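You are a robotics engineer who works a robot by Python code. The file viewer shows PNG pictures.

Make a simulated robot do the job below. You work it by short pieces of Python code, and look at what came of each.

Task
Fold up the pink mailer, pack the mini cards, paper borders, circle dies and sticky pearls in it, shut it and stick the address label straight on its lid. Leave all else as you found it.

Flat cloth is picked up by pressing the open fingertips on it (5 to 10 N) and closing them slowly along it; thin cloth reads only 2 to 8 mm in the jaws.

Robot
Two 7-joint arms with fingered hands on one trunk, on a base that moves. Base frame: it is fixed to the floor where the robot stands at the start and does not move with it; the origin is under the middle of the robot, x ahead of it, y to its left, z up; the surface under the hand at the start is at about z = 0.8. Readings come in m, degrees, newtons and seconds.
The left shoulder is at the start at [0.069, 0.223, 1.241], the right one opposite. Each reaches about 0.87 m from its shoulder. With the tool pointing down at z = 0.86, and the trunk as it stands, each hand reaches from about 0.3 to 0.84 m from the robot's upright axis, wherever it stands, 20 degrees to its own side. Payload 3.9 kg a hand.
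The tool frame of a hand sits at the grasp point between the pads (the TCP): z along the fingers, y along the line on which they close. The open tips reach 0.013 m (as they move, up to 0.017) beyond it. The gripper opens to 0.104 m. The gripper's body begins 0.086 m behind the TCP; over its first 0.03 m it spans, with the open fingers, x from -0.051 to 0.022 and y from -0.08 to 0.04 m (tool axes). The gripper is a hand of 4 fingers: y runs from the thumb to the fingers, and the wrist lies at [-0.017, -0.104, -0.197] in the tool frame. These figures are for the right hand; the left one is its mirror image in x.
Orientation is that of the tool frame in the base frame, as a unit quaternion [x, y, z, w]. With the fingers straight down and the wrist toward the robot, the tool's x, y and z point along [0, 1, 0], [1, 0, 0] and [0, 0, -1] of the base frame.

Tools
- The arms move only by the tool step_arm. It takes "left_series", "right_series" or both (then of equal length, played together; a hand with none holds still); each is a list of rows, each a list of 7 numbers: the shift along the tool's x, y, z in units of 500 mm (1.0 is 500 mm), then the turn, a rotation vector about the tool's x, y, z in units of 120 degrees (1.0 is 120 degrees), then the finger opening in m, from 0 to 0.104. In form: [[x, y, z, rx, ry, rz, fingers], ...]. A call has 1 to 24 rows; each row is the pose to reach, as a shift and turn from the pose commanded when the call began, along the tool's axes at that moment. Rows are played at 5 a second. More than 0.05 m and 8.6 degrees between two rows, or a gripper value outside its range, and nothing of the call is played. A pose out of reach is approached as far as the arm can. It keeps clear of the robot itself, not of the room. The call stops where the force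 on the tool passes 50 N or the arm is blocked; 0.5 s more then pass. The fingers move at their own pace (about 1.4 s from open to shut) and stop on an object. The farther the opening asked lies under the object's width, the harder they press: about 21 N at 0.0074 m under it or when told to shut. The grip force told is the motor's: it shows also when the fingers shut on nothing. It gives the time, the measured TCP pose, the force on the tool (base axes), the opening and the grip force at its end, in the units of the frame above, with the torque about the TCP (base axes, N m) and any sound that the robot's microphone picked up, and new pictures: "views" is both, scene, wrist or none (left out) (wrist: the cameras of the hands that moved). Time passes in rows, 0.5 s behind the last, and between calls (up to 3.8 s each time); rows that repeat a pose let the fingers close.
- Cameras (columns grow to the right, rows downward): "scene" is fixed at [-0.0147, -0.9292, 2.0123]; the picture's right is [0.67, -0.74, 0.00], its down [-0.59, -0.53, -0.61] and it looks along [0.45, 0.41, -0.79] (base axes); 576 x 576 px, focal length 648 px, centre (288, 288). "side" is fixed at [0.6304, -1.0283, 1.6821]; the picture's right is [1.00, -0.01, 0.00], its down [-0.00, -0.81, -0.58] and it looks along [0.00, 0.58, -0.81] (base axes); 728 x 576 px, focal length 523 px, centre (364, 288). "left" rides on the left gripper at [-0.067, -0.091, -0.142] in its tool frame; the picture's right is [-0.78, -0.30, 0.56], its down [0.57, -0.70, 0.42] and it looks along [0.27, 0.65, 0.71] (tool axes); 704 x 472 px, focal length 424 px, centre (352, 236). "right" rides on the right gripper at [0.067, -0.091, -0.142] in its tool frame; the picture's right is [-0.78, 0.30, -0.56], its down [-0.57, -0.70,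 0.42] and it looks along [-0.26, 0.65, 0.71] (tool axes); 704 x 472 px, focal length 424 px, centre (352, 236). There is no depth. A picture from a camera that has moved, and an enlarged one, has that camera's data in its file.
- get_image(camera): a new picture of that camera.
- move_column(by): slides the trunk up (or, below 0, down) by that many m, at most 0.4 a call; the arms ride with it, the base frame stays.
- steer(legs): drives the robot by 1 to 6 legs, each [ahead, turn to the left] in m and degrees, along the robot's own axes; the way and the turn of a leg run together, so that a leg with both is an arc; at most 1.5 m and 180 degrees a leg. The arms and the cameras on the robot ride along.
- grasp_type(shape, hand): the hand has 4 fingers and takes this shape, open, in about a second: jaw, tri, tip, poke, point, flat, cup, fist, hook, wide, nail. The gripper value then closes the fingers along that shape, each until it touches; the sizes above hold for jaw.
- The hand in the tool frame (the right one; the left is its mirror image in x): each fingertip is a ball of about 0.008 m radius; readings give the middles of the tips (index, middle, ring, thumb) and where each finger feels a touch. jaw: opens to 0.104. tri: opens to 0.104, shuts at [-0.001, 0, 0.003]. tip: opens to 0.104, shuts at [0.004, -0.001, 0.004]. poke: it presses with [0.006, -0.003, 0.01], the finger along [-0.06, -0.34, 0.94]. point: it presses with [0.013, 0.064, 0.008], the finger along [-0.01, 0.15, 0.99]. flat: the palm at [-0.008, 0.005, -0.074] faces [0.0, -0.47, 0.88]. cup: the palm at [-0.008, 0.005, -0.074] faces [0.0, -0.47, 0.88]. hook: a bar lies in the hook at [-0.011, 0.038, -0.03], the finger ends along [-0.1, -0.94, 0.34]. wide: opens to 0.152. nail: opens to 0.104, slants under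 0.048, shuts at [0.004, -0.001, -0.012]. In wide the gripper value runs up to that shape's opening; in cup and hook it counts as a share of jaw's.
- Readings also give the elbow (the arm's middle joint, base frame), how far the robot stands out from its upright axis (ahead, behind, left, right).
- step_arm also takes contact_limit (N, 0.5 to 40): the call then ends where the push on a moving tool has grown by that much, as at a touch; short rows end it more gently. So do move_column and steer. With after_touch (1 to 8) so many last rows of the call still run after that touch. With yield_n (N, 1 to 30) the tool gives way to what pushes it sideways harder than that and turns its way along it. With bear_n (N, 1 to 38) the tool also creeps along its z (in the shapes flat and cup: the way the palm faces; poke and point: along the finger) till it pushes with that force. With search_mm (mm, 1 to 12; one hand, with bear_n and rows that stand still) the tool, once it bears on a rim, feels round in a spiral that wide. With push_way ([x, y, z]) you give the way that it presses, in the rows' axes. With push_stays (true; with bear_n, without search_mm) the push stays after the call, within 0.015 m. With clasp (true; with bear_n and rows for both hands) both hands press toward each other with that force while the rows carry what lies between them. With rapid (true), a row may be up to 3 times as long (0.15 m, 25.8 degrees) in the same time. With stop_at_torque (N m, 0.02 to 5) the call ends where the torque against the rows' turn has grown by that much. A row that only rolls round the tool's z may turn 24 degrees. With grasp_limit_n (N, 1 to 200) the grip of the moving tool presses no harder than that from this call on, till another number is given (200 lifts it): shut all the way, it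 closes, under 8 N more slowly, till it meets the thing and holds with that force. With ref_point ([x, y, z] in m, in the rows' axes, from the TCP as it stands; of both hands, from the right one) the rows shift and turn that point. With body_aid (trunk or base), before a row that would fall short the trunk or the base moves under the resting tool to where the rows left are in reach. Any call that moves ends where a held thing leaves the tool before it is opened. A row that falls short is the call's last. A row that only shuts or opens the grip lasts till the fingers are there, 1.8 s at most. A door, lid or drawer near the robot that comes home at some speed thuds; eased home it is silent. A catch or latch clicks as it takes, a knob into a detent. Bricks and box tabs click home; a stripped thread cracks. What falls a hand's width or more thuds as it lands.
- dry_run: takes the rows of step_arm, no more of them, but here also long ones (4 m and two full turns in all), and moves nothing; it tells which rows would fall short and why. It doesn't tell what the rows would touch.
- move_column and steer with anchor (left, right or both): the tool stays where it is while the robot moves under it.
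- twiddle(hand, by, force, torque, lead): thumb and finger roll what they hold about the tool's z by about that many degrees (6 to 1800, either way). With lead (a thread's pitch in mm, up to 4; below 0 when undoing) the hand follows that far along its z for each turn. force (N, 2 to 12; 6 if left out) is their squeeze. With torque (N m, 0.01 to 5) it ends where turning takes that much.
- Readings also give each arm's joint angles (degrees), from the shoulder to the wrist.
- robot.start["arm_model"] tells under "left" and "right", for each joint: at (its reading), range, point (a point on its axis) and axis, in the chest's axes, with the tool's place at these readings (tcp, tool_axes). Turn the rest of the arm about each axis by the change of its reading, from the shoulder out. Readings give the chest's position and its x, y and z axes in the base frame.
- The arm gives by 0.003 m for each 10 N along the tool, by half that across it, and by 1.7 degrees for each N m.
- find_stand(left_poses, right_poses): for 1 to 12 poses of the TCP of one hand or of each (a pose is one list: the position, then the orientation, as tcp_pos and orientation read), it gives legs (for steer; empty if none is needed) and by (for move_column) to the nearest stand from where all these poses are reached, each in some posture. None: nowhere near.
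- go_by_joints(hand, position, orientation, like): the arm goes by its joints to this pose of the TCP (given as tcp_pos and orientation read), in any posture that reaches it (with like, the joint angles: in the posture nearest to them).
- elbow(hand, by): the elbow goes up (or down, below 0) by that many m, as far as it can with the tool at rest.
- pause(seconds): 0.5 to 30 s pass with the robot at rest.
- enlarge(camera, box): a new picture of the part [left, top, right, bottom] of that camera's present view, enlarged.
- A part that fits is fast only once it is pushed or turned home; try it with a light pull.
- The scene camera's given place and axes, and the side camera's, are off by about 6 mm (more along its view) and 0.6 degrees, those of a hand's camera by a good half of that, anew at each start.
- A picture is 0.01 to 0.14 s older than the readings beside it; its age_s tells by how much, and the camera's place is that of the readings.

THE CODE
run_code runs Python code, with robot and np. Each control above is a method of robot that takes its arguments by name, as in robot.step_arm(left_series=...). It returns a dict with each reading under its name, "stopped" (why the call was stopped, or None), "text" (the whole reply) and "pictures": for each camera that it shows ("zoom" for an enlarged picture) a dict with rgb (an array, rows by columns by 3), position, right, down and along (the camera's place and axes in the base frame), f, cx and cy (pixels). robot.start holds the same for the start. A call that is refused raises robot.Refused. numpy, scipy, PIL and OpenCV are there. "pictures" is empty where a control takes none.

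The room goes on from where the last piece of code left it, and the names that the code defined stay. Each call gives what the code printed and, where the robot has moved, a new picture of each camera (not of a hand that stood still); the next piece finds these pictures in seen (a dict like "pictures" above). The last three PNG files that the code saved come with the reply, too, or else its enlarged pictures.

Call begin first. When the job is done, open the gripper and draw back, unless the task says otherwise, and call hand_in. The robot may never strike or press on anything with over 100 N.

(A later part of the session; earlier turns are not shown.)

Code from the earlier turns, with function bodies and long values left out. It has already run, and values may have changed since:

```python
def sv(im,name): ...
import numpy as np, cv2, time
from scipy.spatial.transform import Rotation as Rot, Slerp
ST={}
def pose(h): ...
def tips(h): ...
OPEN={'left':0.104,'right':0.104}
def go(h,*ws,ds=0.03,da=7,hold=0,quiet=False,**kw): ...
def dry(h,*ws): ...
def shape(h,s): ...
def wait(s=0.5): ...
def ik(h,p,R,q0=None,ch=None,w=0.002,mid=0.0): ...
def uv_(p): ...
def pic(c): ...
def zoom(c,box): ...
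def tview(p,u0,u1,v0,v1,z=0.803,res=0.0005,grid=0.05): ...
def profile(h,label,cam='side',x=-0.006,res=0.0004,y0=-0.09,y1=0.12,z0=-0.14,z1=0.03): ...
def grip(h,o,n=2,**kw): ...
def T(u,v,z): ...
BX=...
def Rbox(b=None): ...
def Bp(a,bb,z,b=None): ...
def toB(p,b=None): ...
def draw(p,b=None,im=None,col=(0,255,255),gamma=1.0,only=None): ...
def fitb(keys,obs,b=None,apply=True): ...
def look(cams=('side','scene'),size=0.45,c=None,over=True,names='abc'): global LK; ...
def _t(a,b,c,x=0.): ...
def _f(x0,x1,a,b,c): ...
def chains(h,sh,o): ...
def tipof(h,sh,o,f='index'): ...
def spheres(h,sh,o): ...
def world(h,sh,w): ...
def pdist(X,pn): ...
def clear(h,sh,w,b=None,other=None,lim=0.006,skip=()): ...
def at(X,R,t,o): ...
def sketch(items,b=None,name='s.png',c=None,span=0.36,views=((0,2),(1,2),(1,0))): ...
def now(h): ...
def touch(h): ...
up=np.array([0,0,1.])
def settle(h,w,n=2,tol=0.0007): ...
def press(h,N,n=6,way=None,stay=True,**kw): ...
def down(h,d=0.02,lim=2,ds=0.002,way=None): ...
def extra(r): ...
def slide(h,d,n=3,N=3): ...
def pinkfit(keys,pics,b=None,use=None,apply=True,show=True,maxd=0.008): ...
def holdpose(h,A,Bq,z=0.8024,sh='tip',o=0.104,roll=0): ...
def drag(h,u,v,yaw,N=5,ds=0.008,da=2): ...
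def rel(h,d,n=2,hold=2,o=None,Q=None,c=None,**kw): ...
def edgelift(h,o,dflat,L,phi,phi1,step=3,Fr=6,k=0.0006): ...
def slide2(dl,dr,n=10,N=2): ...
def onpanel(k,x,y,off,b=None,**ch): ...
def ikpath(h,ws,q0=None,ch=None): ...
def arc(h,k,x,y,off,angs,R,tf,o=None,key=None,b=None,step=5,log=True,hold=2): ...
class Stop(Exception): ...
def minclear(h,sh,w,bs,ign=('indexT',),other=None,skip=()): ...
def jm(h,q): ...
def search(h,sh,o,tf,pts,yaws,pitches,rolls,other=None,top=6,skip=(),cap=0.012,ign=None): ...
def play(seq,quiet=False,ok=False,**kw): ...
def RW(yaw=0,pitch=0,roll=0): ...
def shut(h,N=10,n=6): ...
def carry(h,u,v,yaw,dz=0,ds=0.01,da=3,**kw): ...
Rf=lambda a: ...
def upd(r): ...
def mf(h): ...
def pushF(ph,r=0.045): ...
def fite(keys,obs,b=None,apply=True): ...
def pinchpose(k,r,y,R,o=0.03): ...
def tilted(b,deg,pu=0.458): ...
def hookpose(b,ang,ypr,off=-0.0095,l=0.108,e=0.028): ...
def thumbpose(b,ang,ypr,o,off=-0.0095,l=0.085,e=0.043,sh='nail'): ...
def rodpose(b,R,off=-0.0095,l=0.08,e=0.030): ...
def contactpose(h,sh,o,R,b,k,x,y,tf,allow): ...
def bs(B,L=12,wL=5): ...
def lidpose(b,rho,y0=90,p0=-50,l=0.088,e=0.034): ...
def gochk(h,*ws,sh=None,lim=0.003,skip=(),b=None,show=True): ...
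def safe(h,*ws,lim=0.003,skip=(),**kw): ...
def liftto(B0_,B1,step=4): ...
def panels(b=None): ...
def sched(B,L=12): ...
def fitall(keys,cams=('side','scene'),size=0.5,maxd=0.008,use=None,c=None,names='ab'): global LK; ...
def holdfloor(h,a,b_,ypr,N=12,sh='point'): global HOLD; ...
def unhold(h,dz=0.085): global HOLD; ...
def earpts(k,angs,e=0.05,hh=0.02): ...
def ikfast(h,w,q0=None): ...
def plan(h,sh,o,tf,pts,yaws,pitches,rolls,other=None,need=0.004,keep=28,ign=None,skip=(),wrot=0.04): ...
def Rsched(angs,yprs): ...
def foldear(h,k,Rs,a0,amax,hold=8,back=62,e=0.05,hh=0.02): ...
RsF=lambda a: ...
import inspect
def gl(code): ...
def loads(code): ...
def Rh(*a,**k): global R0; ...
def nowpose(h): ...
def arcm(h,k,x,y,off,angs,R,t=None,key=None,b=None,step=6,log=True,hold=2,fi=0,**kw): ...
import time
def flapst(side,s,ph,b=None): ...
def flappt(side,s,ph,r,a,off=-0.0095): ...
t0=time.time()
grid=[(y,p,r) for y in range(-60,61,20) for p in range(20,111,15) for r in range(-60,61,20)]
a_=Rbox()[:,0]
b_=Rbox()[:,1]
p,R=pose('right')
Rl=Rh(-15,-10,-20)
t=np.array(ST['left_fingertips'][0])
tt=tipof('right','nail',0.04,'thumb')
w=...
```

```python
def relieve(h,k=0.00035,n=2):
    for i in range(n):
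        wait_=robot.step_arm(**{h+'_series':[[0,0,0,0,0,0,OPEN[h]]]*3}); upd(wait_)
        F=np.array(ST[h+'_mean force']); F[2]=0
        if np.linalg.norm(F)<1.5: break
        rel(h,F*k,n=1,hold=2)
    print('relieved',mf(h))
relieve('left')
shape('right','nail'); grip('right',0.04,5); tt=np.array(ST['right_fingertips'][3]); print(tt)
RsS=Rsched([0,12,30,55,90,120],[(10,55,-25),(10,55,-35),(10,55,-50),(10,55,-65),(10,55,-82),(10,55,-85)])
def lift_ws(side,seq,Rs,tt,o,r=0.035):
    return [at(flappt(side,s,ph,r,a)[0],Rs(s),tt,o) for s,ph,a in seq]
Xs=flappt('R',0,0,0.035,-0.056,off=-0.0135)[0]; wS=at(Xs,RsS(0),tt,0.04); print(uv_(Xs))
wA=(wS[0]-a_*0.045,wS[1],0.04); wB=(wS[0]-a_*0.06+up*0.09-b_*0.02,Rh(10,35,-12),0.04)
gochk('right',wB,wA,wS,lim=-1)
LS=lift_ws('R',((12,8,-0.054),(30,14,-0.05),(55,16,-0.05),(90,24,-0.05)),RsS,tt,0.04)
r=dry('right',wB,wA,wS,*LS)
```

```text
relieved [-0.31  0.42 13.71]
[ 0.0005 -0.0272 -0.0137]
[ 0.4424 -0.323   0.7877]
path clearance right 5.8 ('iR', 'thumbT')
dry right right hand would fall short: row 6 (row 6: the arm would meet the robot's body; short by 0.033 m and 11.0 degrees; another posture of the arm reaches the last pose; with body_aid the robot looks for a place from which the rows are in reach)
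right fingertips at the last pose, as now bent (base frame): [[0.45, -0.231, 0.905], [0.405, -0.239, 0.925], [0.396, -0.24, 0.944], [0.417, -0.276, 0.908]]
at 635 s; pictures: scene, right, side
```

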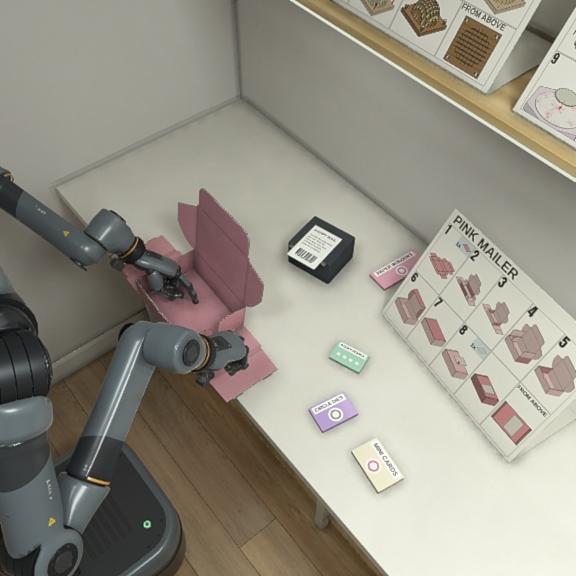

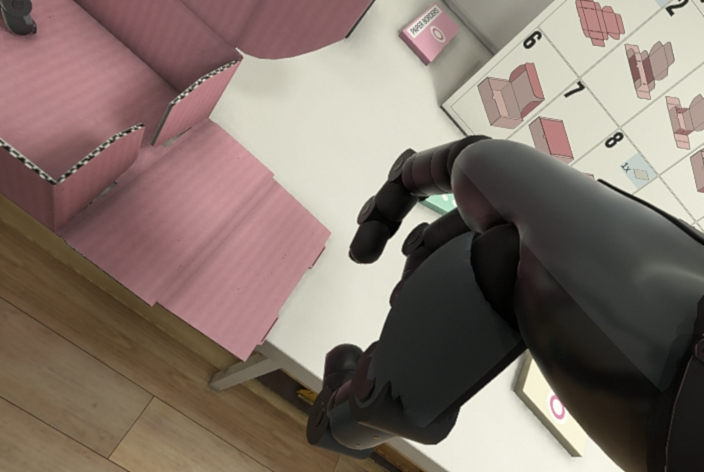

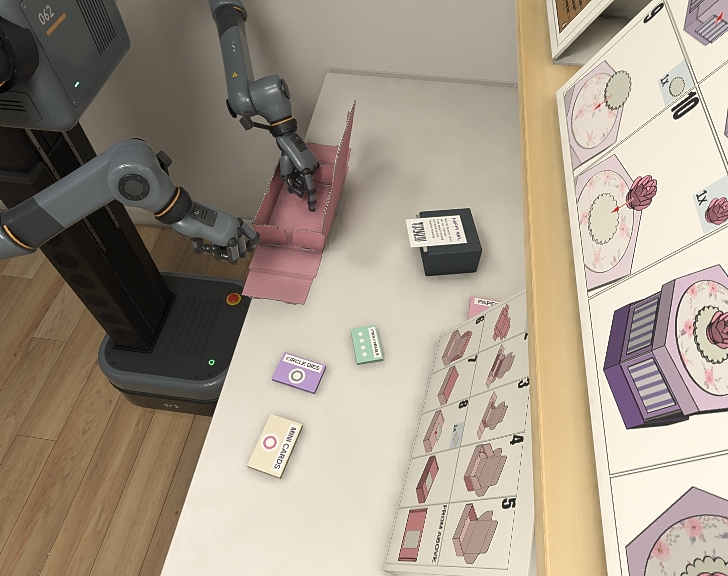

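```python
import io,contextlib
def dryq(h,*ws):
    with contextlib.redirect_stdout(io.StringIO()) as f_: r=dry(h,*ws)
    s=f_.getvalue().split('\n')[0]; return 'every row' in s, s[:170]
for s,ph in ((30,14),(55,16),(90,24)):
    X,bb=flappt('R',s,ph,0.04,-0.05); tab=[]
    for g in [(y,p,r) for y in range(0,71,10) for p in range(15,76,10) for r in range(-90,1,10)]:
        c=minclear('right','nail',at(X,Rh(*g),tt,0.04),[bb],ign=('thumbT',),other=[now('left')])
        if c[0]>0.004: tab.append((g,round(c[0]*1000,1),c[2]))
    print(s,len(tab))
    for y in range(0,71,10):
        print('  ',[(g,c) for g,c,n in tab if g[0]==y and g[1] in (25,45,65)])
```

```text
30 358
   [((0, 45, -70), 6.0), ((0, 45, -60), 5.6), ((0, 45, -50), 5.3), ((0, 45, -40), 5.0), ((0, 45, -30), 4.8), ((0, 45, -20), 4.6), ((0, 65, -90), 6.4), ((0, 65, -80), 5.9), ((0, 65, -70), 11.9), ((0, 65, -60), 12.2), ((0, 65, -50), 12.0), ((0, 65, -40), 11.5), ((0, 65, -30), 10.8), ((0, 65, -20), 8.3)]
   [((10, 45, -70), 8.5), ((10, 45, -60), 8.1), ((10, 45, -50), 7.8), ((10, 45, -40), 7.5), ((10, 45, -30), 7.2), ((10, 45, -20), 6.9), ((10, 65, -90), 5.5), ((10, 65, -80), 5.1), ((10, 65, -70), 12.6), ((10, 65, -60), 13.6), ((10, 65, -50), 13.8), ((10, 65, -40), 13.3), ((10, 65, -30), 10.4), ((10, 65, -20), 6.8)]
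   [((20, 25, -70), 5.0), ((20, 25, -60), 4.4), ((20, 45, -90), 6.4), ((20, 45, -80), 6.0), ((20, 45, -70), 10.7), ((20, 45, -60), 10.3), ((20, 45, -50), 10.0), ((20, 45, -40), 9.6), ((20, 45, -30), 9.3), ((20, 45, -20), 9.0), ((20, 45, -10), 4.9), ((20, 65, -90), 6.5), ((20, 65, -80), 6.1), ((20, 65, -70), 13.0), ((20, 65, -60), 13.9), ((20, 65, -50), 13.2), ((20, 65, -40), 11.2), ((20, 65, -30), 8.1), ((20, 65, -20), 5.3)]
   [((30, 25, -70), 7.1), ((30, 25, -60), 6.3), ((30, 25, -50), 5.5), ((30, 25, -40), 4.8), ((30, 25, -30), 4.2), ((30, 45, -90), 5.5), ((30, 45, -80), 5.0), ((30, 45, -70), 10.4), ((30, 45, -60), 12.3), ((30, 45, -50), 12.0), ((30, 45, -40), 11.6), ((30, 45, -30), 11.3), ((30, 45, -20), 8.9), ((30, 45, -10), 6.1), ((30, 65, -90), 8.9), ((30, 65, -80), 11.2), ((30, 65, -70), 12.3), ((30, 65, -60), 12.2), ((30, 65, -50), 11.2), ((30, 65, -40), 8.9), ((30, 65, -30), 6.1), ((30, 65, -20), 4.4)]
   [((40, 25, -90), 6.4), ((40, 25, -80), 5.9), ((40, 25, -70), 8.4), ((40, 25, -60), 8.0), ((40, 25, -50), 7.1), ((40, 25, -40), 6.2), ((40, 25, -30), 5.4), ((40, 25, -20), 4.7), ((40, 45, -90), 6.5), ((40, 45, -80), 6.0), ((40, 45, -70), 10.8), ((40, 45, -60), 13.5), ((40, 45, -50), 13.7), ((40, 45, -40), 13.4), ((40, 45, -30), 11.8), ((40, 45, -20), 8.7), ((40, 45, -10), 6.3), ((40, 65, -90), 8.3), ((40, 65, -80), 10.0), ((40, 65, -70), 10.9), ((40, 65, -60), 10.4), ((40, 65, -50), 9.1), ((40, 65, -40), 6.5), ((40, 65, -30), 4.5), ((40, 65, -20), 4.2)]
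   [((50, 25, -90), 5.5), ((50, 25, -80), 4.9), ((50, 25, -70), 6.7), ((50, 25, -60), 9.7), ((50, 25, -50), 8.5), ((50, 25, -40), 7.5), ((50, 25, -30), 6.2), ((50, 25, -20), 4.2), ((50, 45, -90), 8.9), ((50, 45, -80), 11.4), ((50, 45, -70), 13.0), ((50, 45, -60), 13.6), ((50, 45, -50), 13.2), ((50, 45, -40), 12.2), ((50, 45, -30), 11.0), ((50, 45, -20), 8.8), ((50, 45, -10), 5.3), ((50, 65, -90), 7.7), ((50, 65, -80), 9.2), ((50, 65, -70), 9.5), ((50, 65, -60), 8.6), ((50, 65, -50), 6.9), ((50, 65, -40), 4.5), ((50, 65, -20), 4.2)]
   [((60, 25, -90), 6.5), ((60, 25, -80), 6.0), ((60, 25, -70), 7.4), ((60, 25, -60), 11.2), ((60, 25, -50), 10.0), ((60, 25, -40), 8.2), ((60, 25, -30), 5.8), ((60, 25, -20), 4.1), ((60, 45, -90), 8.3), ((60, 45, -80), 10.2), ((60, 45, -70), 11.5), ((60, 45, -60), 11.8), ((60, 45, -50), 11.1), ((60, 45, -40), 10.2), ((60, 45, -30), 9.9), ((60, 45, -20), 9.2), ((60, 45, -10), 5.0), ((60, 65, -90), 7.7), ((60, 65, -80), 8.5), ((60, 65, -70), 8.1), ((60, 65, -60), 6.7), ((60, 65, -50), 4.6), ((60, 65, -20), 4.2)]
   [((70, 25, -90), 8.9), ((70, 25, -80), 11.4), ((70, 25, -70), 12.7), ((70, 25, -60), 12.9), ((70, 25, -50), 10.8), ((70, 25, -40), 8.2), ((70, 25, -30), 6.2), ((70, 25, -20), 5.2), ((70, 25, -10), 5.3), ((70, 25, 0), 5.0), ((70, 45, -90), 7.7), ((70, 45, -80), 9.3), ((70, 45, -70), 10.1), ((70, 45, -60), 9.9), ((70, 45, -50), 8.8), ((70, 45, -40), 8.3), ((70, 45, -30), 9.0), ((70, 45, -20), 8.6), ((70, 45, -10), 5.7), ((70, 65, -90), 8.2), ((70, 65, -80), 7.9), ((70, 65, -70), 6.8), ((70, 65, -60), 4.6)]
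55 266
   [((0, 45, -90), 5.7), ((0, 45, -80), 5.4), ((0, 45, -70), 5.1), ((0, 45, -60), 4.9), ((0, 45, -50), 4.6), ((0, 65, -90), 7.8), ((0, 65, -80), 12.0), ((0, 65, -70), 11.7), ((0, 65, -60), 11.0), ((0, 65, -50), 9.5), ((0, 65, -40), 5.2)]
   [((10, 45, -90), 6.9), ((10, 45, -80), 8.6), ((10, 45, -70), 8.3), ((10, 45, -60), 8.0), ((10, 45, -50), 7.7), ((10, 45, -40), 5.2), ((10, 65, -90), 8.2), ((10, 65, -80), 13.9), ((10, 65, -70), 13.2), ((10, 65, -60), 10.6), ((10, 65, -50), 7.1), ((10, 65, 0), 4.2)]
   [((20, 25, -90), 5.7), ((20, 25, -80), 5.4), ((20, 25, -70), 5.1), ((20, 25, -60), 4.9), ((20, 25, -50), 4.8), ((20, 25, -40), 4.8), ((20, 45, -90), 7.8), ((20, 45, -80), 11.8), ((20, 45, -70), 11.5), ((20, 45, -60), 11.2), ((20, 45, -50), 9.8), ((20, 45, -40), 6.3), ((20, 65, -90), 8.7), ((20, 65, -80), 12.4), ((20, 65, -70), 10.8), ((20, 65, -60), 8.2), ((20, 65, -50), 4.7)]
   [((30, 25, -90), 6.9), ((30, 25, -80), 8.4), ((30, 25, -70), 8.1), ((30, 25, -60), 7.8), ((30, 25, -50), 7.6), ((30, 25, -40), 7.5), ((30, 45, -90), 8.2), ((30, 45, -80), 13.9), ((30, 45, -70), 13.9), ((30, 45, -60), 11.4), ((30, 45, -50), 8.3), ((30, 45, -40), 6.3), ((30, 65, -90), 9.2), ((30, 65, -80), 10.6), ((30, 65, -70), 8.8), ((30, 65, -60), 6.1)]
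   [((40, 25, -90), 7.8), ((40, 25, -80), 11.6), ((40, 25, -70), 11.1), ((40, 25, -60), 10.7), ((40, 25, -50), 10.4), ((40, 25, -40), 8.2), ((40, 25, -30), 6.2), ((40, 45, -90), 8.7), ((40, 45, -80), 12.7), ((40, 45, -70), 11.4), ((40, 45, -60), 9.1), ((40, 45, -50), 6.1), ((40, 45, -40), 4.9), ((40, 65, -90), 9.5), ((40, 65, -80), 8.8), ((40, 65, -70), 7.1), ((40, 65, -60), 4.4)]
   [((50, 25, -90), 8.2), ((50, 25, -80), 13.8), ((50, 25, -70), 13.8), ((50, 25, -60), 13.3), ((50, 25, -50), 11.3), ((50, 25, -40), 8.9), ((50, 25, -30), 6.4), ((50, 45, -90), 9.2), ((50, 45, -80), 10.7), ((50, 45, -70), 9.2), ((50, 45, -60), 6.9), ((50, 45, -50), 4.3), ((50, 65, -90), 8.6), ((50, 65, -80), 7.6), ((50, 65, -70), 5.5)]
   [((60, 25, -90), 8.7), ((60, 25, -80), 13.0), ((60, 25, -70), 12.5), ((60, 25, -60), 10.9), ((60, 25, -50), 9.3), ((60, 25, -40), 8.7), ((60, 25, -30), 6.8), ((60, 45, -90), 9.5), ((60, 45, -80), 9.0), ((60, 45, -70), 7.5), ((60, 45, -60), 4.8), ((60, 65, -90), 7.9), ((60, 65, -80), 6.8), ((60, 65, -70), 4.6)]
   [((70, 25, -90), 9.2), ((70, 25, -80), 11.0), ((70, 25, -70), 10.2), ((70, 25, -60), 8.6), ((70, 25, -50), 7.0), ((70, 25, -40), 7.2), ((70, 25, -30), 6.8), ((70, 25, -20), 4.6), ((70, 45, -90), 8.6), ((70, 45, -80), 7.7), ((70, 45, -70), 6.0), ((70, 65, -90), 8.0), ((70, 65, -80), 6.3)]
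90 159
   [((0, 45, -90), 4.6), ((0, 65, -90), 8.3)]
   [((10, 45, -90), 7.1), ((10, 45, -40), 4.0), ((10, 65, -90), 6.1), ((10, 65, -40), 4.2)]
   [((20, 25, -90), 4.6), ((20, 25, -20), 4.9), ((20, 45, -90), 8.3), ((20, 45, -80), 4.0), ((20, 45, -30), 4.9), ((20, 65, -90), 4.4), ((20, 65, -50), 4.1), ((20, 65, -40), 6.7)]
   [((30, 25, -90), 7.1), ((30, 25, -80), 4.3), ((30, 25, -10), 6.5), ((30, 25, 0), 6.1), ((30, 45, -90), 6.1), ((30, 45, -30), 7.0), ((30, 45, -20), 5.5), ((30, 65, -50), 4.3), ((30, 65, -40), 8.0), ((30, 65, -30), 5.2)]
   [((40, 25, -90), 8.3), ((40, 25, -80), 4.8), ((40, 25, 0), 5.6), ((40, 45, -90), 4.4), ((40, 45, -30), 6.6), ((40, 45, -20), 7.8), ((40, 45, -10), 6.2), ((40, 45, 0), 4.7), ((40, 65, -50), 4.8), ((40, 65, -40), 8.9), ((40, 65, -30), 6.3)]
   [((50, 25, -90), 6.1), ((50, 45, -30), 6.4), ((50, 45, -20), 9.0), ((50, 45, -10), 8.3), ((50, 45, 0), 7.1), ((50, 65, -50), 5.7), ((50, 65, -40), 9.3), ((50, 65, -30), 7.0), ((50, 65, -20), 4.8)]
   [((60, 25, -90), 4.4), ((60, 45, -40), 4.9), ((60, 45, -30), 6.4), ((60, 45, -20), 8.4), ((60, 45, -10), 9.5), ((60, 45, 0), 9.0), ((60, 65, -90), 5.7), ((60, 65, -80), 4.1), ((60, 65, -60), 4.3), ((60, 65, -50), 7.4), ((60, 65, -40), 9.2), ((60, 65, -30), 7.3), ((60, 65, -20), 5.5)]
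   [((70, 45, -40), 6.3), ((70, 45, -30), 6.7), ((70, 45, -20), 8.1), ((70, 45, -10), 8.9), ((70, 45, 0), 9.2), ((70, 65, -90), 8.5), ((70, 65, -80), 7.6), ((70, 65, -70), 6.9), ((70, 65, -60), 7.5), ((70, 65, -50), 9.6), ((70, 65, -40), 8.6), ((70, 65, -30), 7.1), ((70, 65, -20), 5.7), ((70, 65, -10), 4.5)]
at 635 s; pictures: none, as the robot has not moved
```

```python
def dp(h,sh,o,tt,pts,grid,ign,other=None,need=0.004,wcost=None,cap=0.009):
    Rs=[Rh(*g) for g in grid]; Q=Rot.from_matrix(Rs).as_quat(); layers=[]
    for X,bb in pts:
        L=[]
        for i,R in enumerate(Rs):
            w=at(X,R,tt,o); wc=wcost(w) if wcost else 0
            if wc>200: continue
            c=minclear(h,sh,w,[bb],ign=ign,other=other)
            if c[0]>need: L.append((i,(cap-min(c[0],cap))*4000+wc,c))
        layers.append(L); 
        if not L: print('empty layer',len(layers)); return
    cost=np.array([c for i,c,_ in layers[0]]); back=[]
    for A,B in zip(layers[:-1],layers[1:]):
        d=np.degrees(2*np.arccos(np.clip(np.abs(Q[[a[0] for a in A]]@Q[[b[0] for b in B]].T),0,1)))
        M=cost[:,None]+d**2/25; back.append(M.argmin(0)); cost=M.min(0)+np.array([b[1] for b in B])
    j=cost.argmin(); path=[j]
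    for bk in back[::-1]: path.append(bk[path[-1]])
    out=[(grid[L[j][0]],round(L[j][2][0]*1000,1),L[j][2][1:]) for L,j in zip(layers,path[::-1])]
    for o_ in out: print(o_)
    return [o_[0] for o_ in out]
def wristR(w,h='right'):
    W=uv_(w[0]+w[1]@np.array([-0.017 if h=='right' else 0.017,-0.104,-0.197])); return W
def wc_right(w):
    W=wristR(w); d=np.hypot(W[0]-0.045,W[1]+0.133); return max(0,0.32-d)*1500+max(0,0.87-W[2])*600
SEQ=((0,0,0.04,-0.055),(10,7,0.044,-0.052),(22,12,0.048,-0.05),(40,14,0.05,-0.047),(62,16,0.05,-0.044),(90,22,0.05,-0.04))
pts=[flappt('R',s,ph,r,a) for s,ph,r,a in SEQ]
grid=[(y,p,r) for y in range(10,101,15) for p in range(10,71,10) for r in range(-50,11,10)]
G=dp('right','nail',0.04,tt,pts,grid,('thumbT',),other=[now('left')],wcost=wc_right)
for g,(X,bb) in zip(G,pts): print(np.round(wristR(at(X,Rh(*g),tt,0.04)),3))
```

```text
((40, 50, -20), 7.7, ('iR', 'thumb2'))
((40, 50, -20), 9.8, ('iR', 'thumb2'))
((40, 50, -20), 12.8, ('iR', 'thumb2'))
((40, 50, -20), 9.2, ('iR', 'middle2'))
((40, 50, -20), 8.4, ('iR', 'middle2'))
((40, 40, -20), 9.1, ('iR', 'thumb2'))
[ 0.291 -0.441  0.853]
[ 0.294 -0.446  0.879]
[ 0.296 -0.442  0.909]
[ 0.3   -0.423  0.944]
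[ 0.304 -0.384  0.973]
[ 0.314 -0.305  1.015]
at 635 s; pictures: none, as the robot has not moved
```

```python
SQ=np.array(SEQ,float)
RsS=Rsched([0,62,90,130],[(40,50,-20),(40,50,-20),(42,40,-18),(42,40,-18)])
def liftw(side,s,SQ,Rs,tt,o,off=-0.0095):
    ph,r,a=[np.interp(s,SQ[:,0],SQ[:,i]) for i in (1,2,3)]
    X,bb=flappt(side,s,ph,r,a,off); return at(X,Rs(s),tt,o),bb
for s in range(0,91,10):
    w,bb=liftw('R',s,SQ,RsS,tt,0.04); c=minclear('right','nail',w,[bb],ign=('thumbT',),other=[now('left')]); print(s,round(c[0]*1000,1),c[1:],end='; ')
wS,_=liftw('R',0,SQ,RsS,tt,0.04,off=-0.0145)
wA=(wS[0]-a_*0.04-b_*0.01,wS[1],0.04); wB=(wS[0]-a_*0.05+up*0.09-b_*0.02,Rh(25,35,-12),0.04)
print(); gochk('right',wB,wA,wS,lim=-1)
ok_,s_=dryq('right',wB,wA,wS,*[liftw('R',s,SQ,RsS,tt,0.04)[0] for s in (20,40,60,75,90)]); print(s_)
if ok_:
    safe('right',wB,wA,hold=1); safe('right',wS,hold=2,ds=0.01); print(uv_(tips('right')[3]),mf('right'),ST['right_joint angles'])
    fitall([],cams=('side','scene','right'),size=0.4,c=Bp(0,-0.15,0.83),names='abc')
```

```text
0 7.7 ('iR', 'thumb2'); 10 9.8 ('iR', 'thumb2'); 20 12.3 ('iR', 'thumb2'); 30 11.0 ('iR', 'middle3'); 40 9.2 ('iR', 'middle2'); 50 8.0 ('iR', 'middle2'); 60 8.2 ('iR', 'middle2'); 70 9.4 ('iR', 'middle2'); 80 10.7 ('iR', 'thumb3'); 90 9.3 ('iR', 'thumb2'); 
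path clearance right 6.0 ('table', 'thumbT')
dry right every row is in reach
path clearance right 14.9 ('iR', 'indexT')
path clearance right 6.0 ('table', 'thumbT')
[ 0.4412 -0.3285  0.7837] [-0.26  0.05 -0.03] [-25.7, 34.7, -31.2, 95.4, -1.8, 32.7, -4.3]
at 640 s; pictures: scene, right, left, side, a.png, b.png, c.png
```

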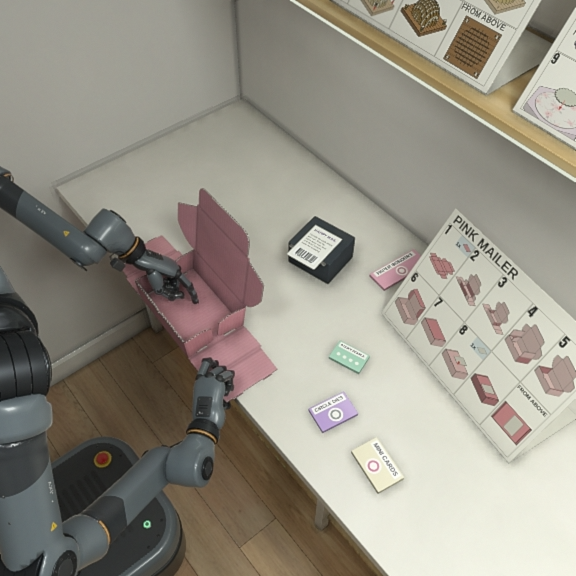

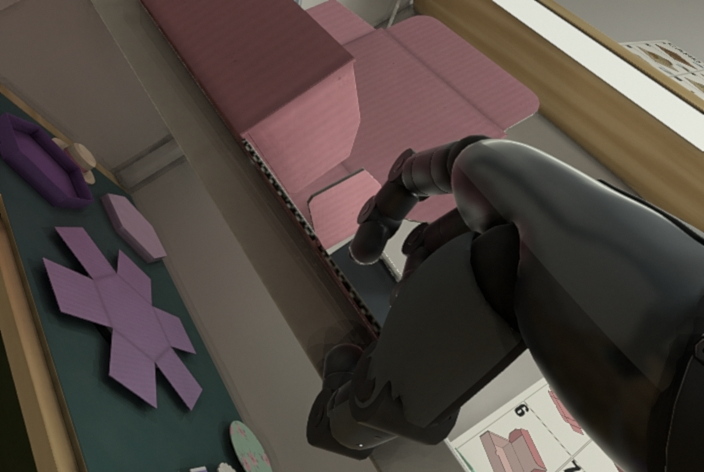

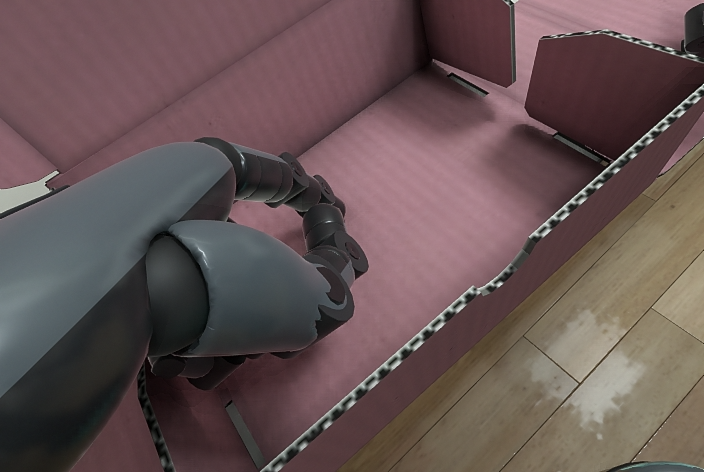

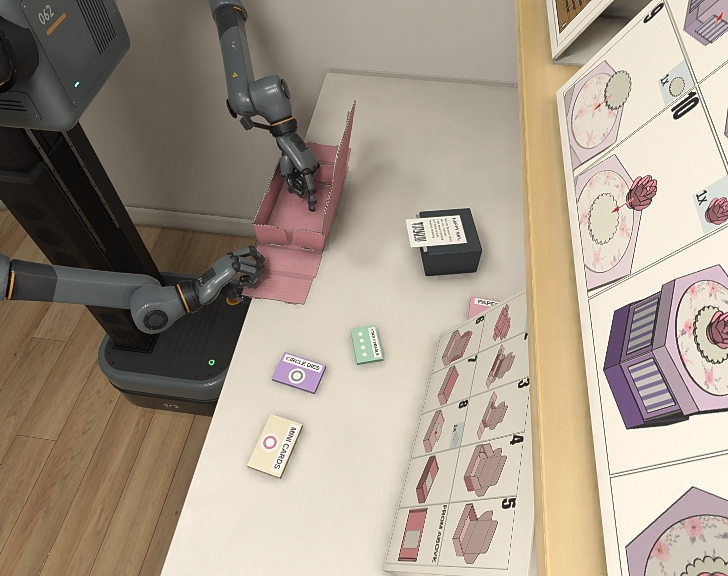

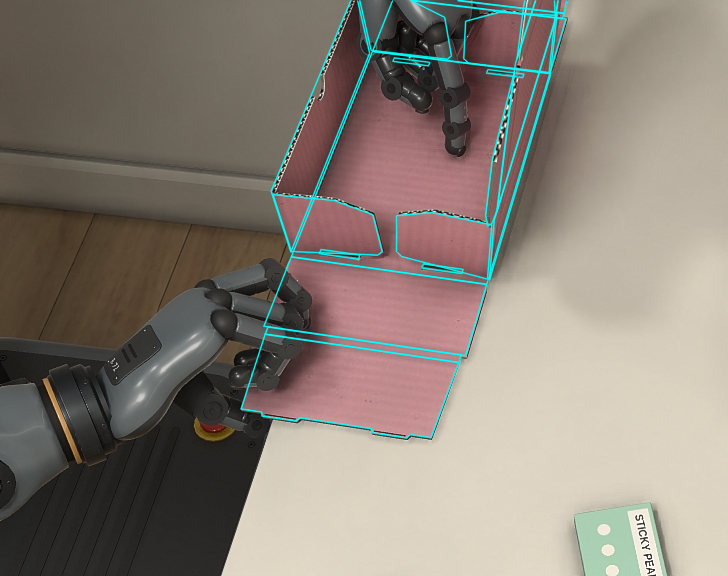

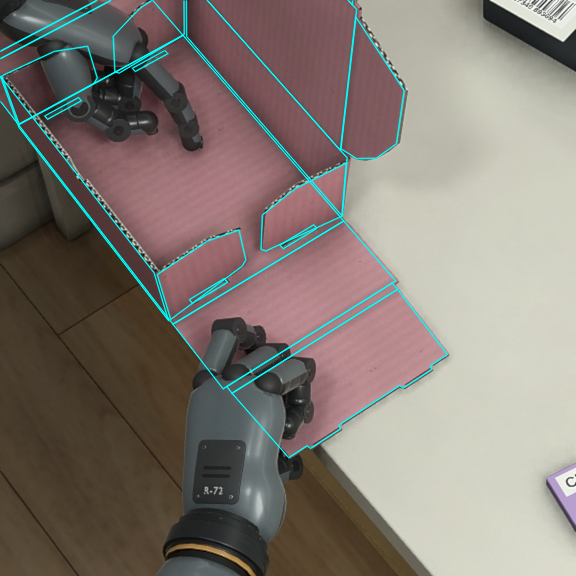

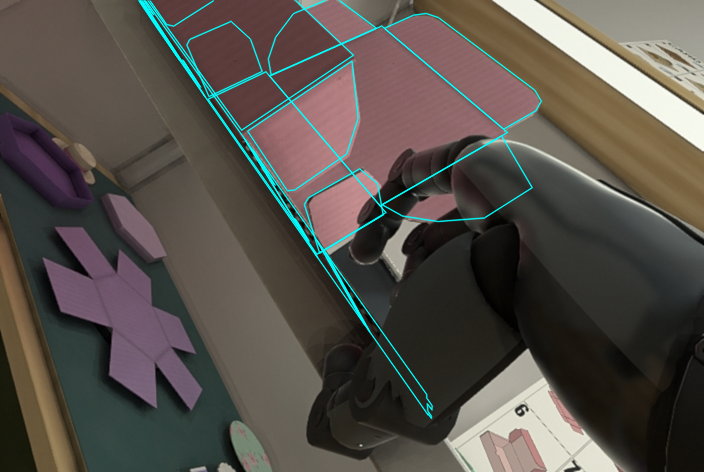

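```python
def liftflap(h,side,angs,SQ,Rs,o,fi=3,step=4):
    oh='left' if h=='right' else 'right'
    for a0,a1 in zip(angs[:-1],angs[1:]):
        tt=np.array(ST[h+'_fingertips'][fi]); n=max(1,int(np.ceil(abs(a1-a0)/step)))
        ws=[liftw(side,s,SQ,Rs,tt,o) for s in np.linspace(a0,a1,n+1)[1:]]
        go(h,*[w for w,b in ws],hold=2,quiet=True); bb=ws[-1][1]
        pn=panels(bb)['i'+side]; F=np.array(ST[h+'_mean force']); q=tips(h)[fi]-pn['o']
        print('s %.0f Fn %.2f Fr %.2f Fa %.2f r %.4f off %.4f'%(a1,F@pn['n'],F@pn['d'],F@pn['w'],q@pn['d'],q@pn['n']),'other',mf(oh),[i for i,t_ in enumerate(ST.get(h+'_touch') or []) if t_],np.round(ST[h+'_joint angles']))
    BX.update(bb)
go('right',liftw('R',0,SQ,RsS,tt,0.04)[0],quiet=True)
liftflap('right','R',[0,8,16,28,40],SQ,RsS,0.04)
fitall([],cams=('side','scene','right'),size=0.4,c=Bp(0,-0.15,0.85),names='abc')
```

```text
s 8 Fn -0.58 Fr -0.22 Fa -0.23 r 0.0439 off -0.0103 other [ 3.41 -1.46 13.4 ] [3] [-28.  37. -29. 101.  -2.  30.  -2.]
s 16 Fn -1.04 Fr -0.65 Fa 0.08 r 0.0473 off -0.0076 other [ 2.88 -1.19 13.66] [3] [-30.  38. -28. 106.  -3.  27.  -1.]
s 28 Fn -0.72 Fr 0.04 Fa -0.43 r 0.0500 off -0.0109 other [ 3.25 -1.14 13.04] [3] [-30.  39. -27. 111.  -3.  23.   0.]
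s 40 Fn -0.79 Fr -0.59 Fa 0.31 r 0.0487 off -0.0074 other [ 2.8  -1.11 13.81] [3] [-31.  39. -28. 116.  -4.  19.   1.]
at 646 s; pictures: scene, right, side, a.png, b.png, c.png
```

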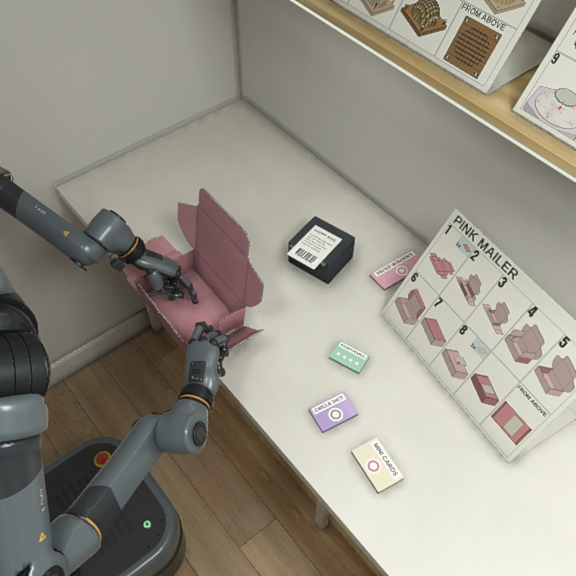

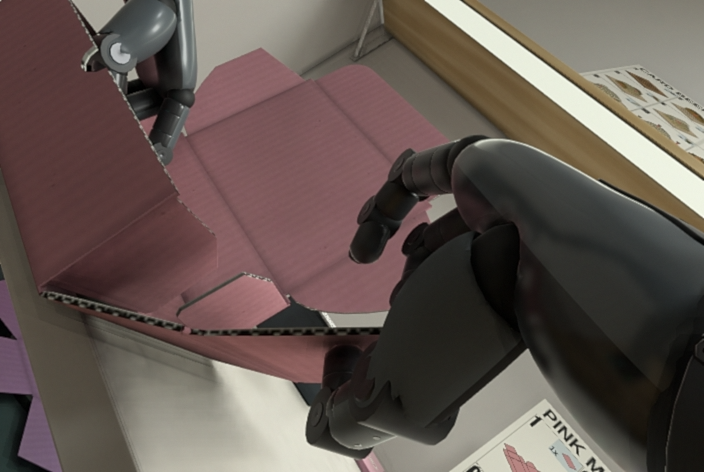

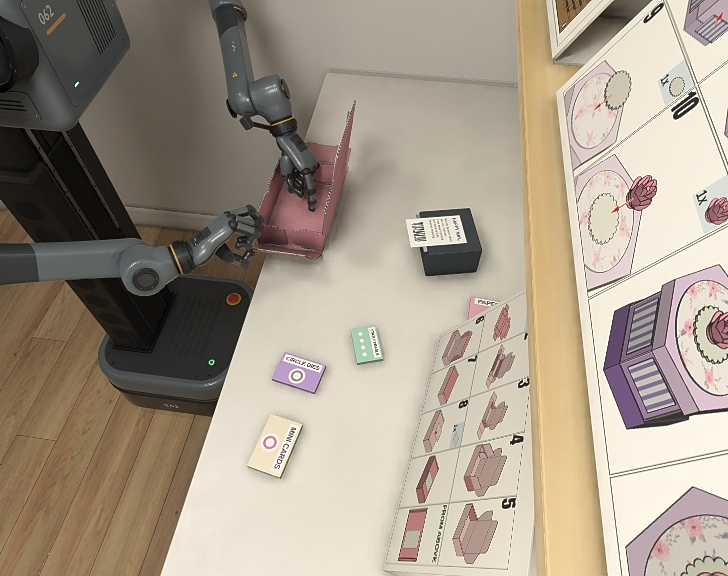

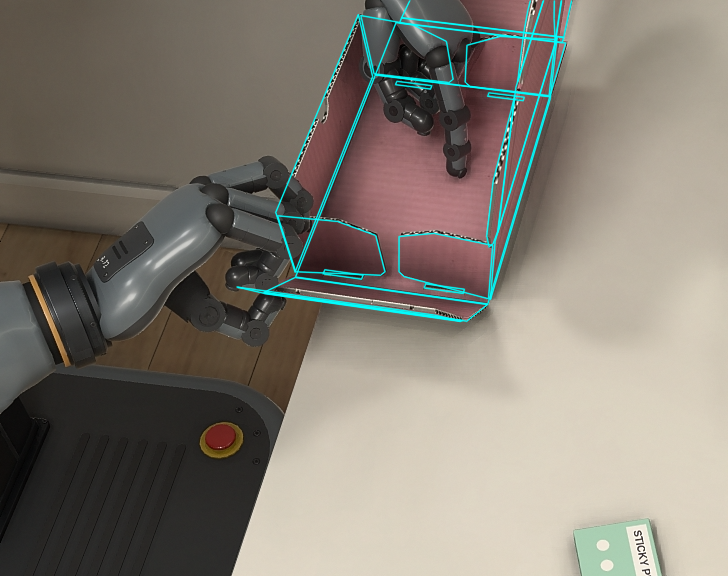

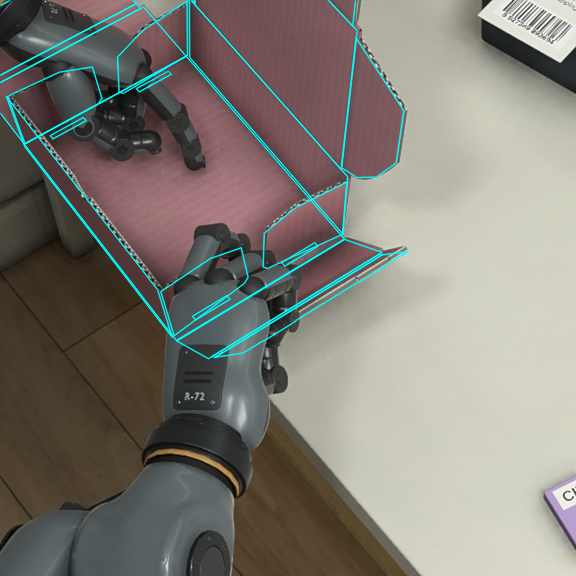

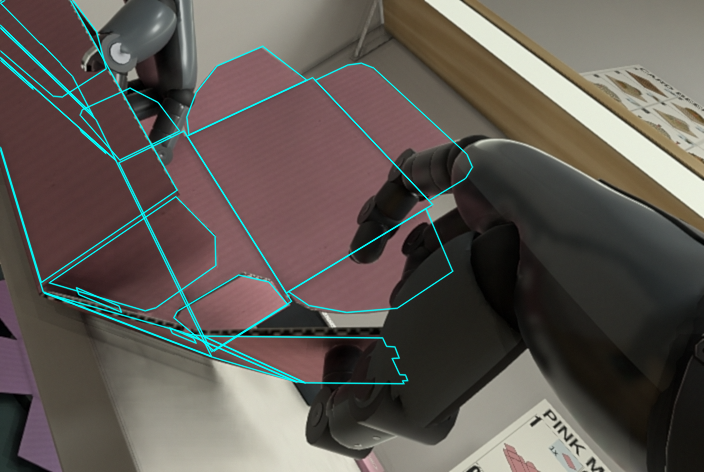

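```python
liftflap('right','R',[40,55,70,82,90],SQ,RsS,0.04)
fitall([],cams=('side','scene','right','left'),size=0.4,c=Bp(0,-0.12,0.87),names='abcd')
sv(draw(LK['right']),'c.png');sv(draw(LK['side']),'a.png');sv(draw(LK['scene']),'b.png')
```

```text
s 55 Fn -1.15 Fr -0.13 Fa 0.20 r 0.0502 off -0.0135 other [ 3.19 -1.08 13.03] [3] [-30.  38. -29. 120.  -6.  14.   1.]
s 70 Fn -1.06 Fr -0.03 Fa 0.36 r 0.0491 off -0.0071 other [ 3.12 -1.1  13.27] [3] [-29.  35. -32. 124.  -8.   4.   1.]
s 82 Fn -0.27 Fr -0.53 Fa -0.26 r 0.0502 off -0.0086 other [ 3.02 -1.29 13.22] [3] [-26.  32. -36. 126. -10.  -7.   1.]
s 90 Fn -1.26 Fr -0.87 Fa -0.16 r 0.0518 off -0.0082 other [ 1.65 -0.21 13.87] [3] [-23.  30. -38. 126. -11. -12.   1.]
at 650 s; pictures: scene, right, left, side, c.png, a.png, b.png
```

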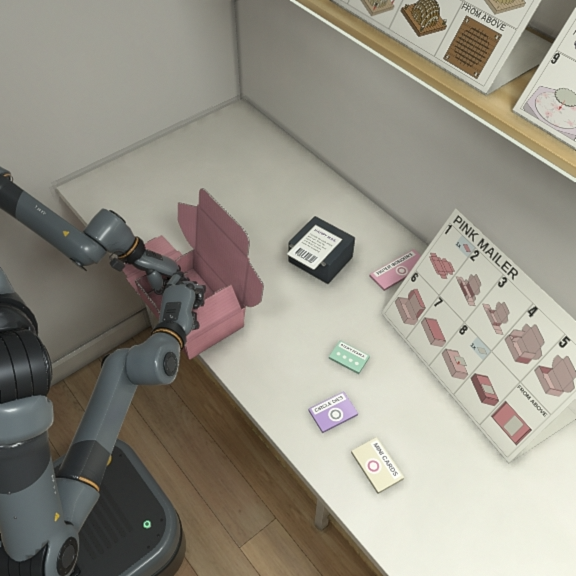

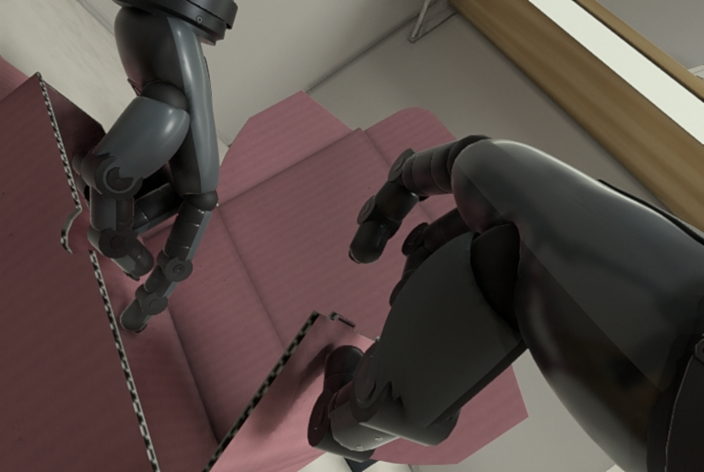

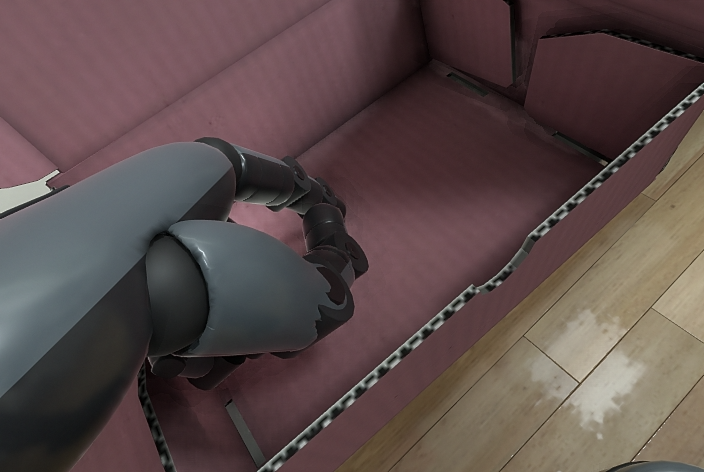

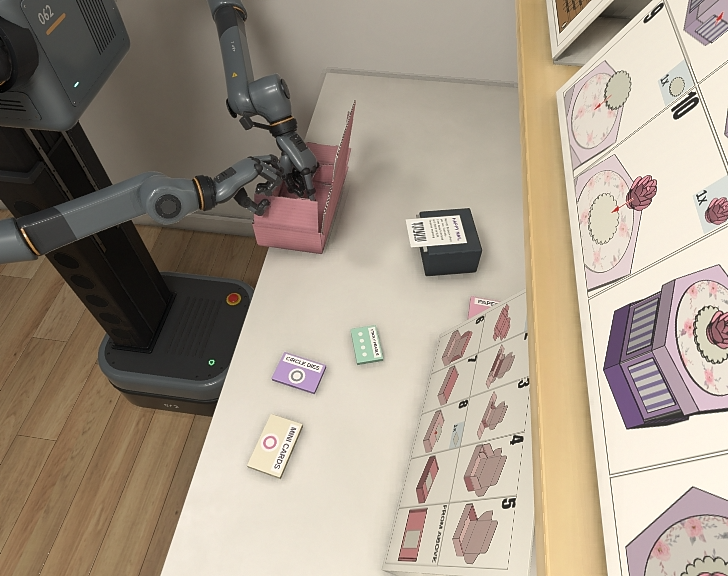

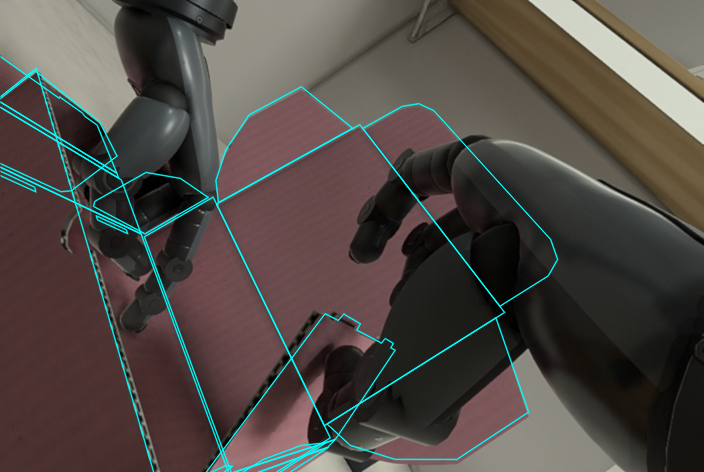

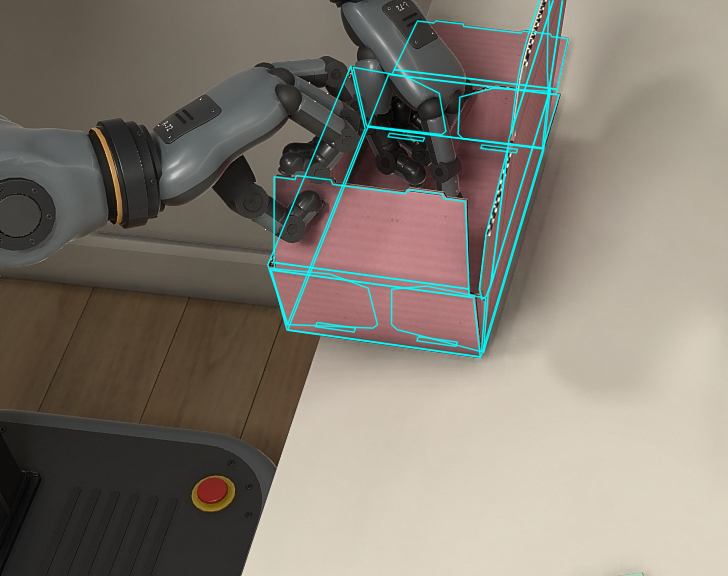

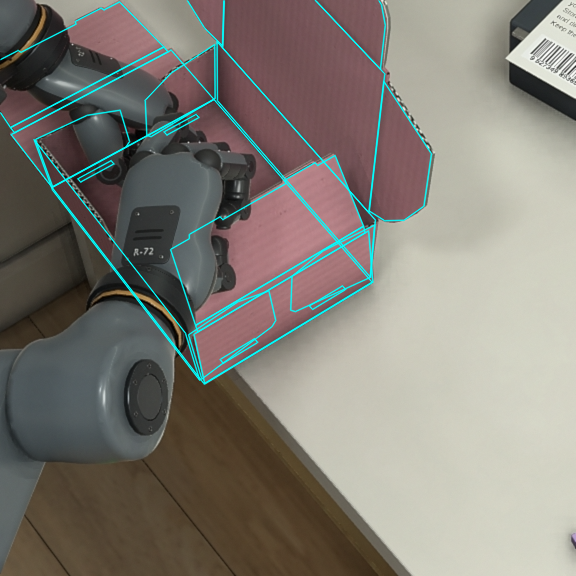

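```python
wait(6)
bb=flapst('R',90,180)
for k in ('sR','tR','iR'):
    pn=panels(bb)[k]; print(k,np.round(toB(pn['o']),4),np.round(Rbox().T@pn['n'],2),np.round([toB(p) for p in pn['P']][:4],4).tolist())
def jawtips(h,o):
    return np.array([tipof(h,'jaw',o,f) for f in ('index','middle','ring','thumb')])
for o in (0,0.01,0.02,0.04,0.06): print(o,np.round(jawtips('right',o),4).tolist())
def rollpose(h,side,s,ph,r,pitch,gap,omin=0.0,a=0.0,off=-0.0095,yaw=90,ofix=None):
    """middle fingertip on the inner panel, thumb 'gap' outside the outer wall"""
    sg=-1 if side=='R' else 1; R=Rh(-sg*yaw,pitch,0); X,bb=flappt(side,s,ph,r,a,off); pn=panels(bb)['s'+side]
    os_=np.linspace(0.0,0.104,53); d=[]
    for o in os_:
        tp=jawtips(h,o); p=X-R@tp[1]; d.append(-((p+R@tp[3])-pn['o'])@pn['n'])
    o=max(float(np.interp(0.0092+gap,d,os_)),omin) if ofix is None else ofix
    return (X-R@jawtips(h,o)[1],R,o),bb
for s,ph,r,gap,omin in ((68,5,0.048,0.01,0.03),(90,22,0.048,0.01,0.03),(90,55,0.048,0.008,0.03),(90,90,0.046,0.006,0.03),(90,115,0.045,0.003,0),(90,135,0.044,0.0,0),(90,155,0.043,0,0),(90,178,0.042,0,0)):
    line=[]
    for pit in (0,10,20,30,40,50,60):
        w,bb=rollpose('right','R',s,ph,r,pit,gap,omin); c=minclear('right','jaw',w,[bb],ign=('indexT','middleT','ringT','thumbT'),other=[now('left')])
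        line.append('%d:%.0f %s/%s o%.0f'%(pit,c[0]*1000,c[1],c[2],w[2]*1000))
    print(s,ph,' | '.join(line))
```

```text
| left_mean force: [2.11, -0.99, 13.45] | right_mean force: [-0.26, -1.48, 0.57] | right_touch: [-, -, -, [0.0063, -0.0241, -0.0039]]
sR [-0.     -0.1097  0.8024] [0. 1. 0.] [[-0.072, -0.1097, 0.8024], [-0.072, -0.1097, 0.8664], [0.072, -0.1097, 0.8664], [0.072, -0.1097, 0.8024]]
tR [-0.     -0.1085  0.8676] [ 0.  0. -1.] [[-0.069, -0.1085, 0.8676], [-0.069, -0.102, 0.8676], [0.069, -0.102, 0.8676], [0.069, -0.1085, 0.8676]]
iR [-0.     -0.1008  0.8664] [-0. -1. -0.] [[-0.069, -0.1008, 0.8664], [-0.0655, -0.1008, 0.8029], [-0.051, -0.1008, 0.8029], [-0.05, -0.1008, 0.7999]]
0 [[0.0073, 0.007, 0.004], [-0.0118, 0.007, 0.0035], [-0.03, 0.007, 0.001], [-0.0, -0.007, 0.002]]
0.01 [[0.0078, 0.0123, 0.004], [-0.0118, 0.0123, 0.0036], [-0.0305, 0.0122, 0.0008], [-0.0, -0.0122, 0.0022]]
0.02 [[0.0084, 0.0176, 0.004], [-0.0118, 0.0176, 0.0037], [-0.031, 0.0174, 0.0006], [-0.0, -0.0174, 0.0024]]
0.04 [[0.0095, 0.0281, 0.004], [-0.0117, 0.0282, 0.0039], [-0.0319, 0.0278, 0.0002], [-0.0, -0.0278, 0.0028]]
0.06 [[0.0104, 0.0381, 0.0038], [-0.0116, 0.0384, 0.0039], [-0.033, 0.038, 0.0], [-0.0, -0.038, 0.0025]]
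68 5 0:-9 iR/index2 o30 | 10:-9 iR/ring2 o30 | 20:-7 iR/middle2 o30 | 30:-9 iR/middle2 o30 | 40:-8 iR/middle2 o30 | 50:-4 iR/middle2 o30 | 60:-1 iR/middle2 o30
90 22 0:-8 iR/middle2 o30 | 10:-5 iR/middle2 o30 | 20:-2 iR/middle2 o30 | 30:1 iR/middle2 o30 | 40:4 iR/middle2 o30 | 50:7 iR/middle2 o30 | 60:10 iR/middle3 o41
90 55 0:3 iR/middle2 o39 | 10:6 iR/middle2 o39 | 20:8 iR/middle2 o42 | 30:10 iR/middle3 o46 | 40:11 iR/middle3 o54 | 50:11 iR/index3 o67 | 60:10 iR/index3 o89
90 90 0:10 iR/middle3 o51 | 10:11 iR/index3 o51 | 20:11 iR/index3 o54 | 30:11 iR/index3 o60 | 40:10 iR/index3 o70 | 50:8 table/thumb3 o85 | 60:-22 table/wrist o104
90 115 0:11 iR/index3 o48 | 10:11 iR/index3 o49 | 20:11 iR/index3 o51 | 30:10 iR/index3 o57 | 40:8 iR/index2 o66 | 50:-9 table/thumb2 o81 | 60:-40 table/wrist o104
90 135 0:7 sR/thumb2 o39 | 10:10 sR/thumb3 o40 | 20:10 iR/index3 o42 | 30:9 iR/index3 o47 | 40:2 table/thumb3 o54 | 50:-9 table/thumb2 o67 | 60:-45 table/wrist o90
90 155 0:7 sR/thumb2 o29 | 10:9 iR/index3 o30 | 20:8 iR/index2 o31 | 30:5 iR/index2 o35 | 40:-3 iR/index1 o41 | 50:-12 table/wrist o52 | 60:-45 table/wrist o70
90 178 0:6 sR/thumb2 o14 | 10:5 iR/index2 o15 | 20:-0 iR/index1 o16 | 30:-7 iR/index1 o18 | 40:-10 iR/ring2 o22 | 50:-11 table/wrist o28 | 60:-45 table/wrist o40
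at 656 s; pictures: scene, left, side
```

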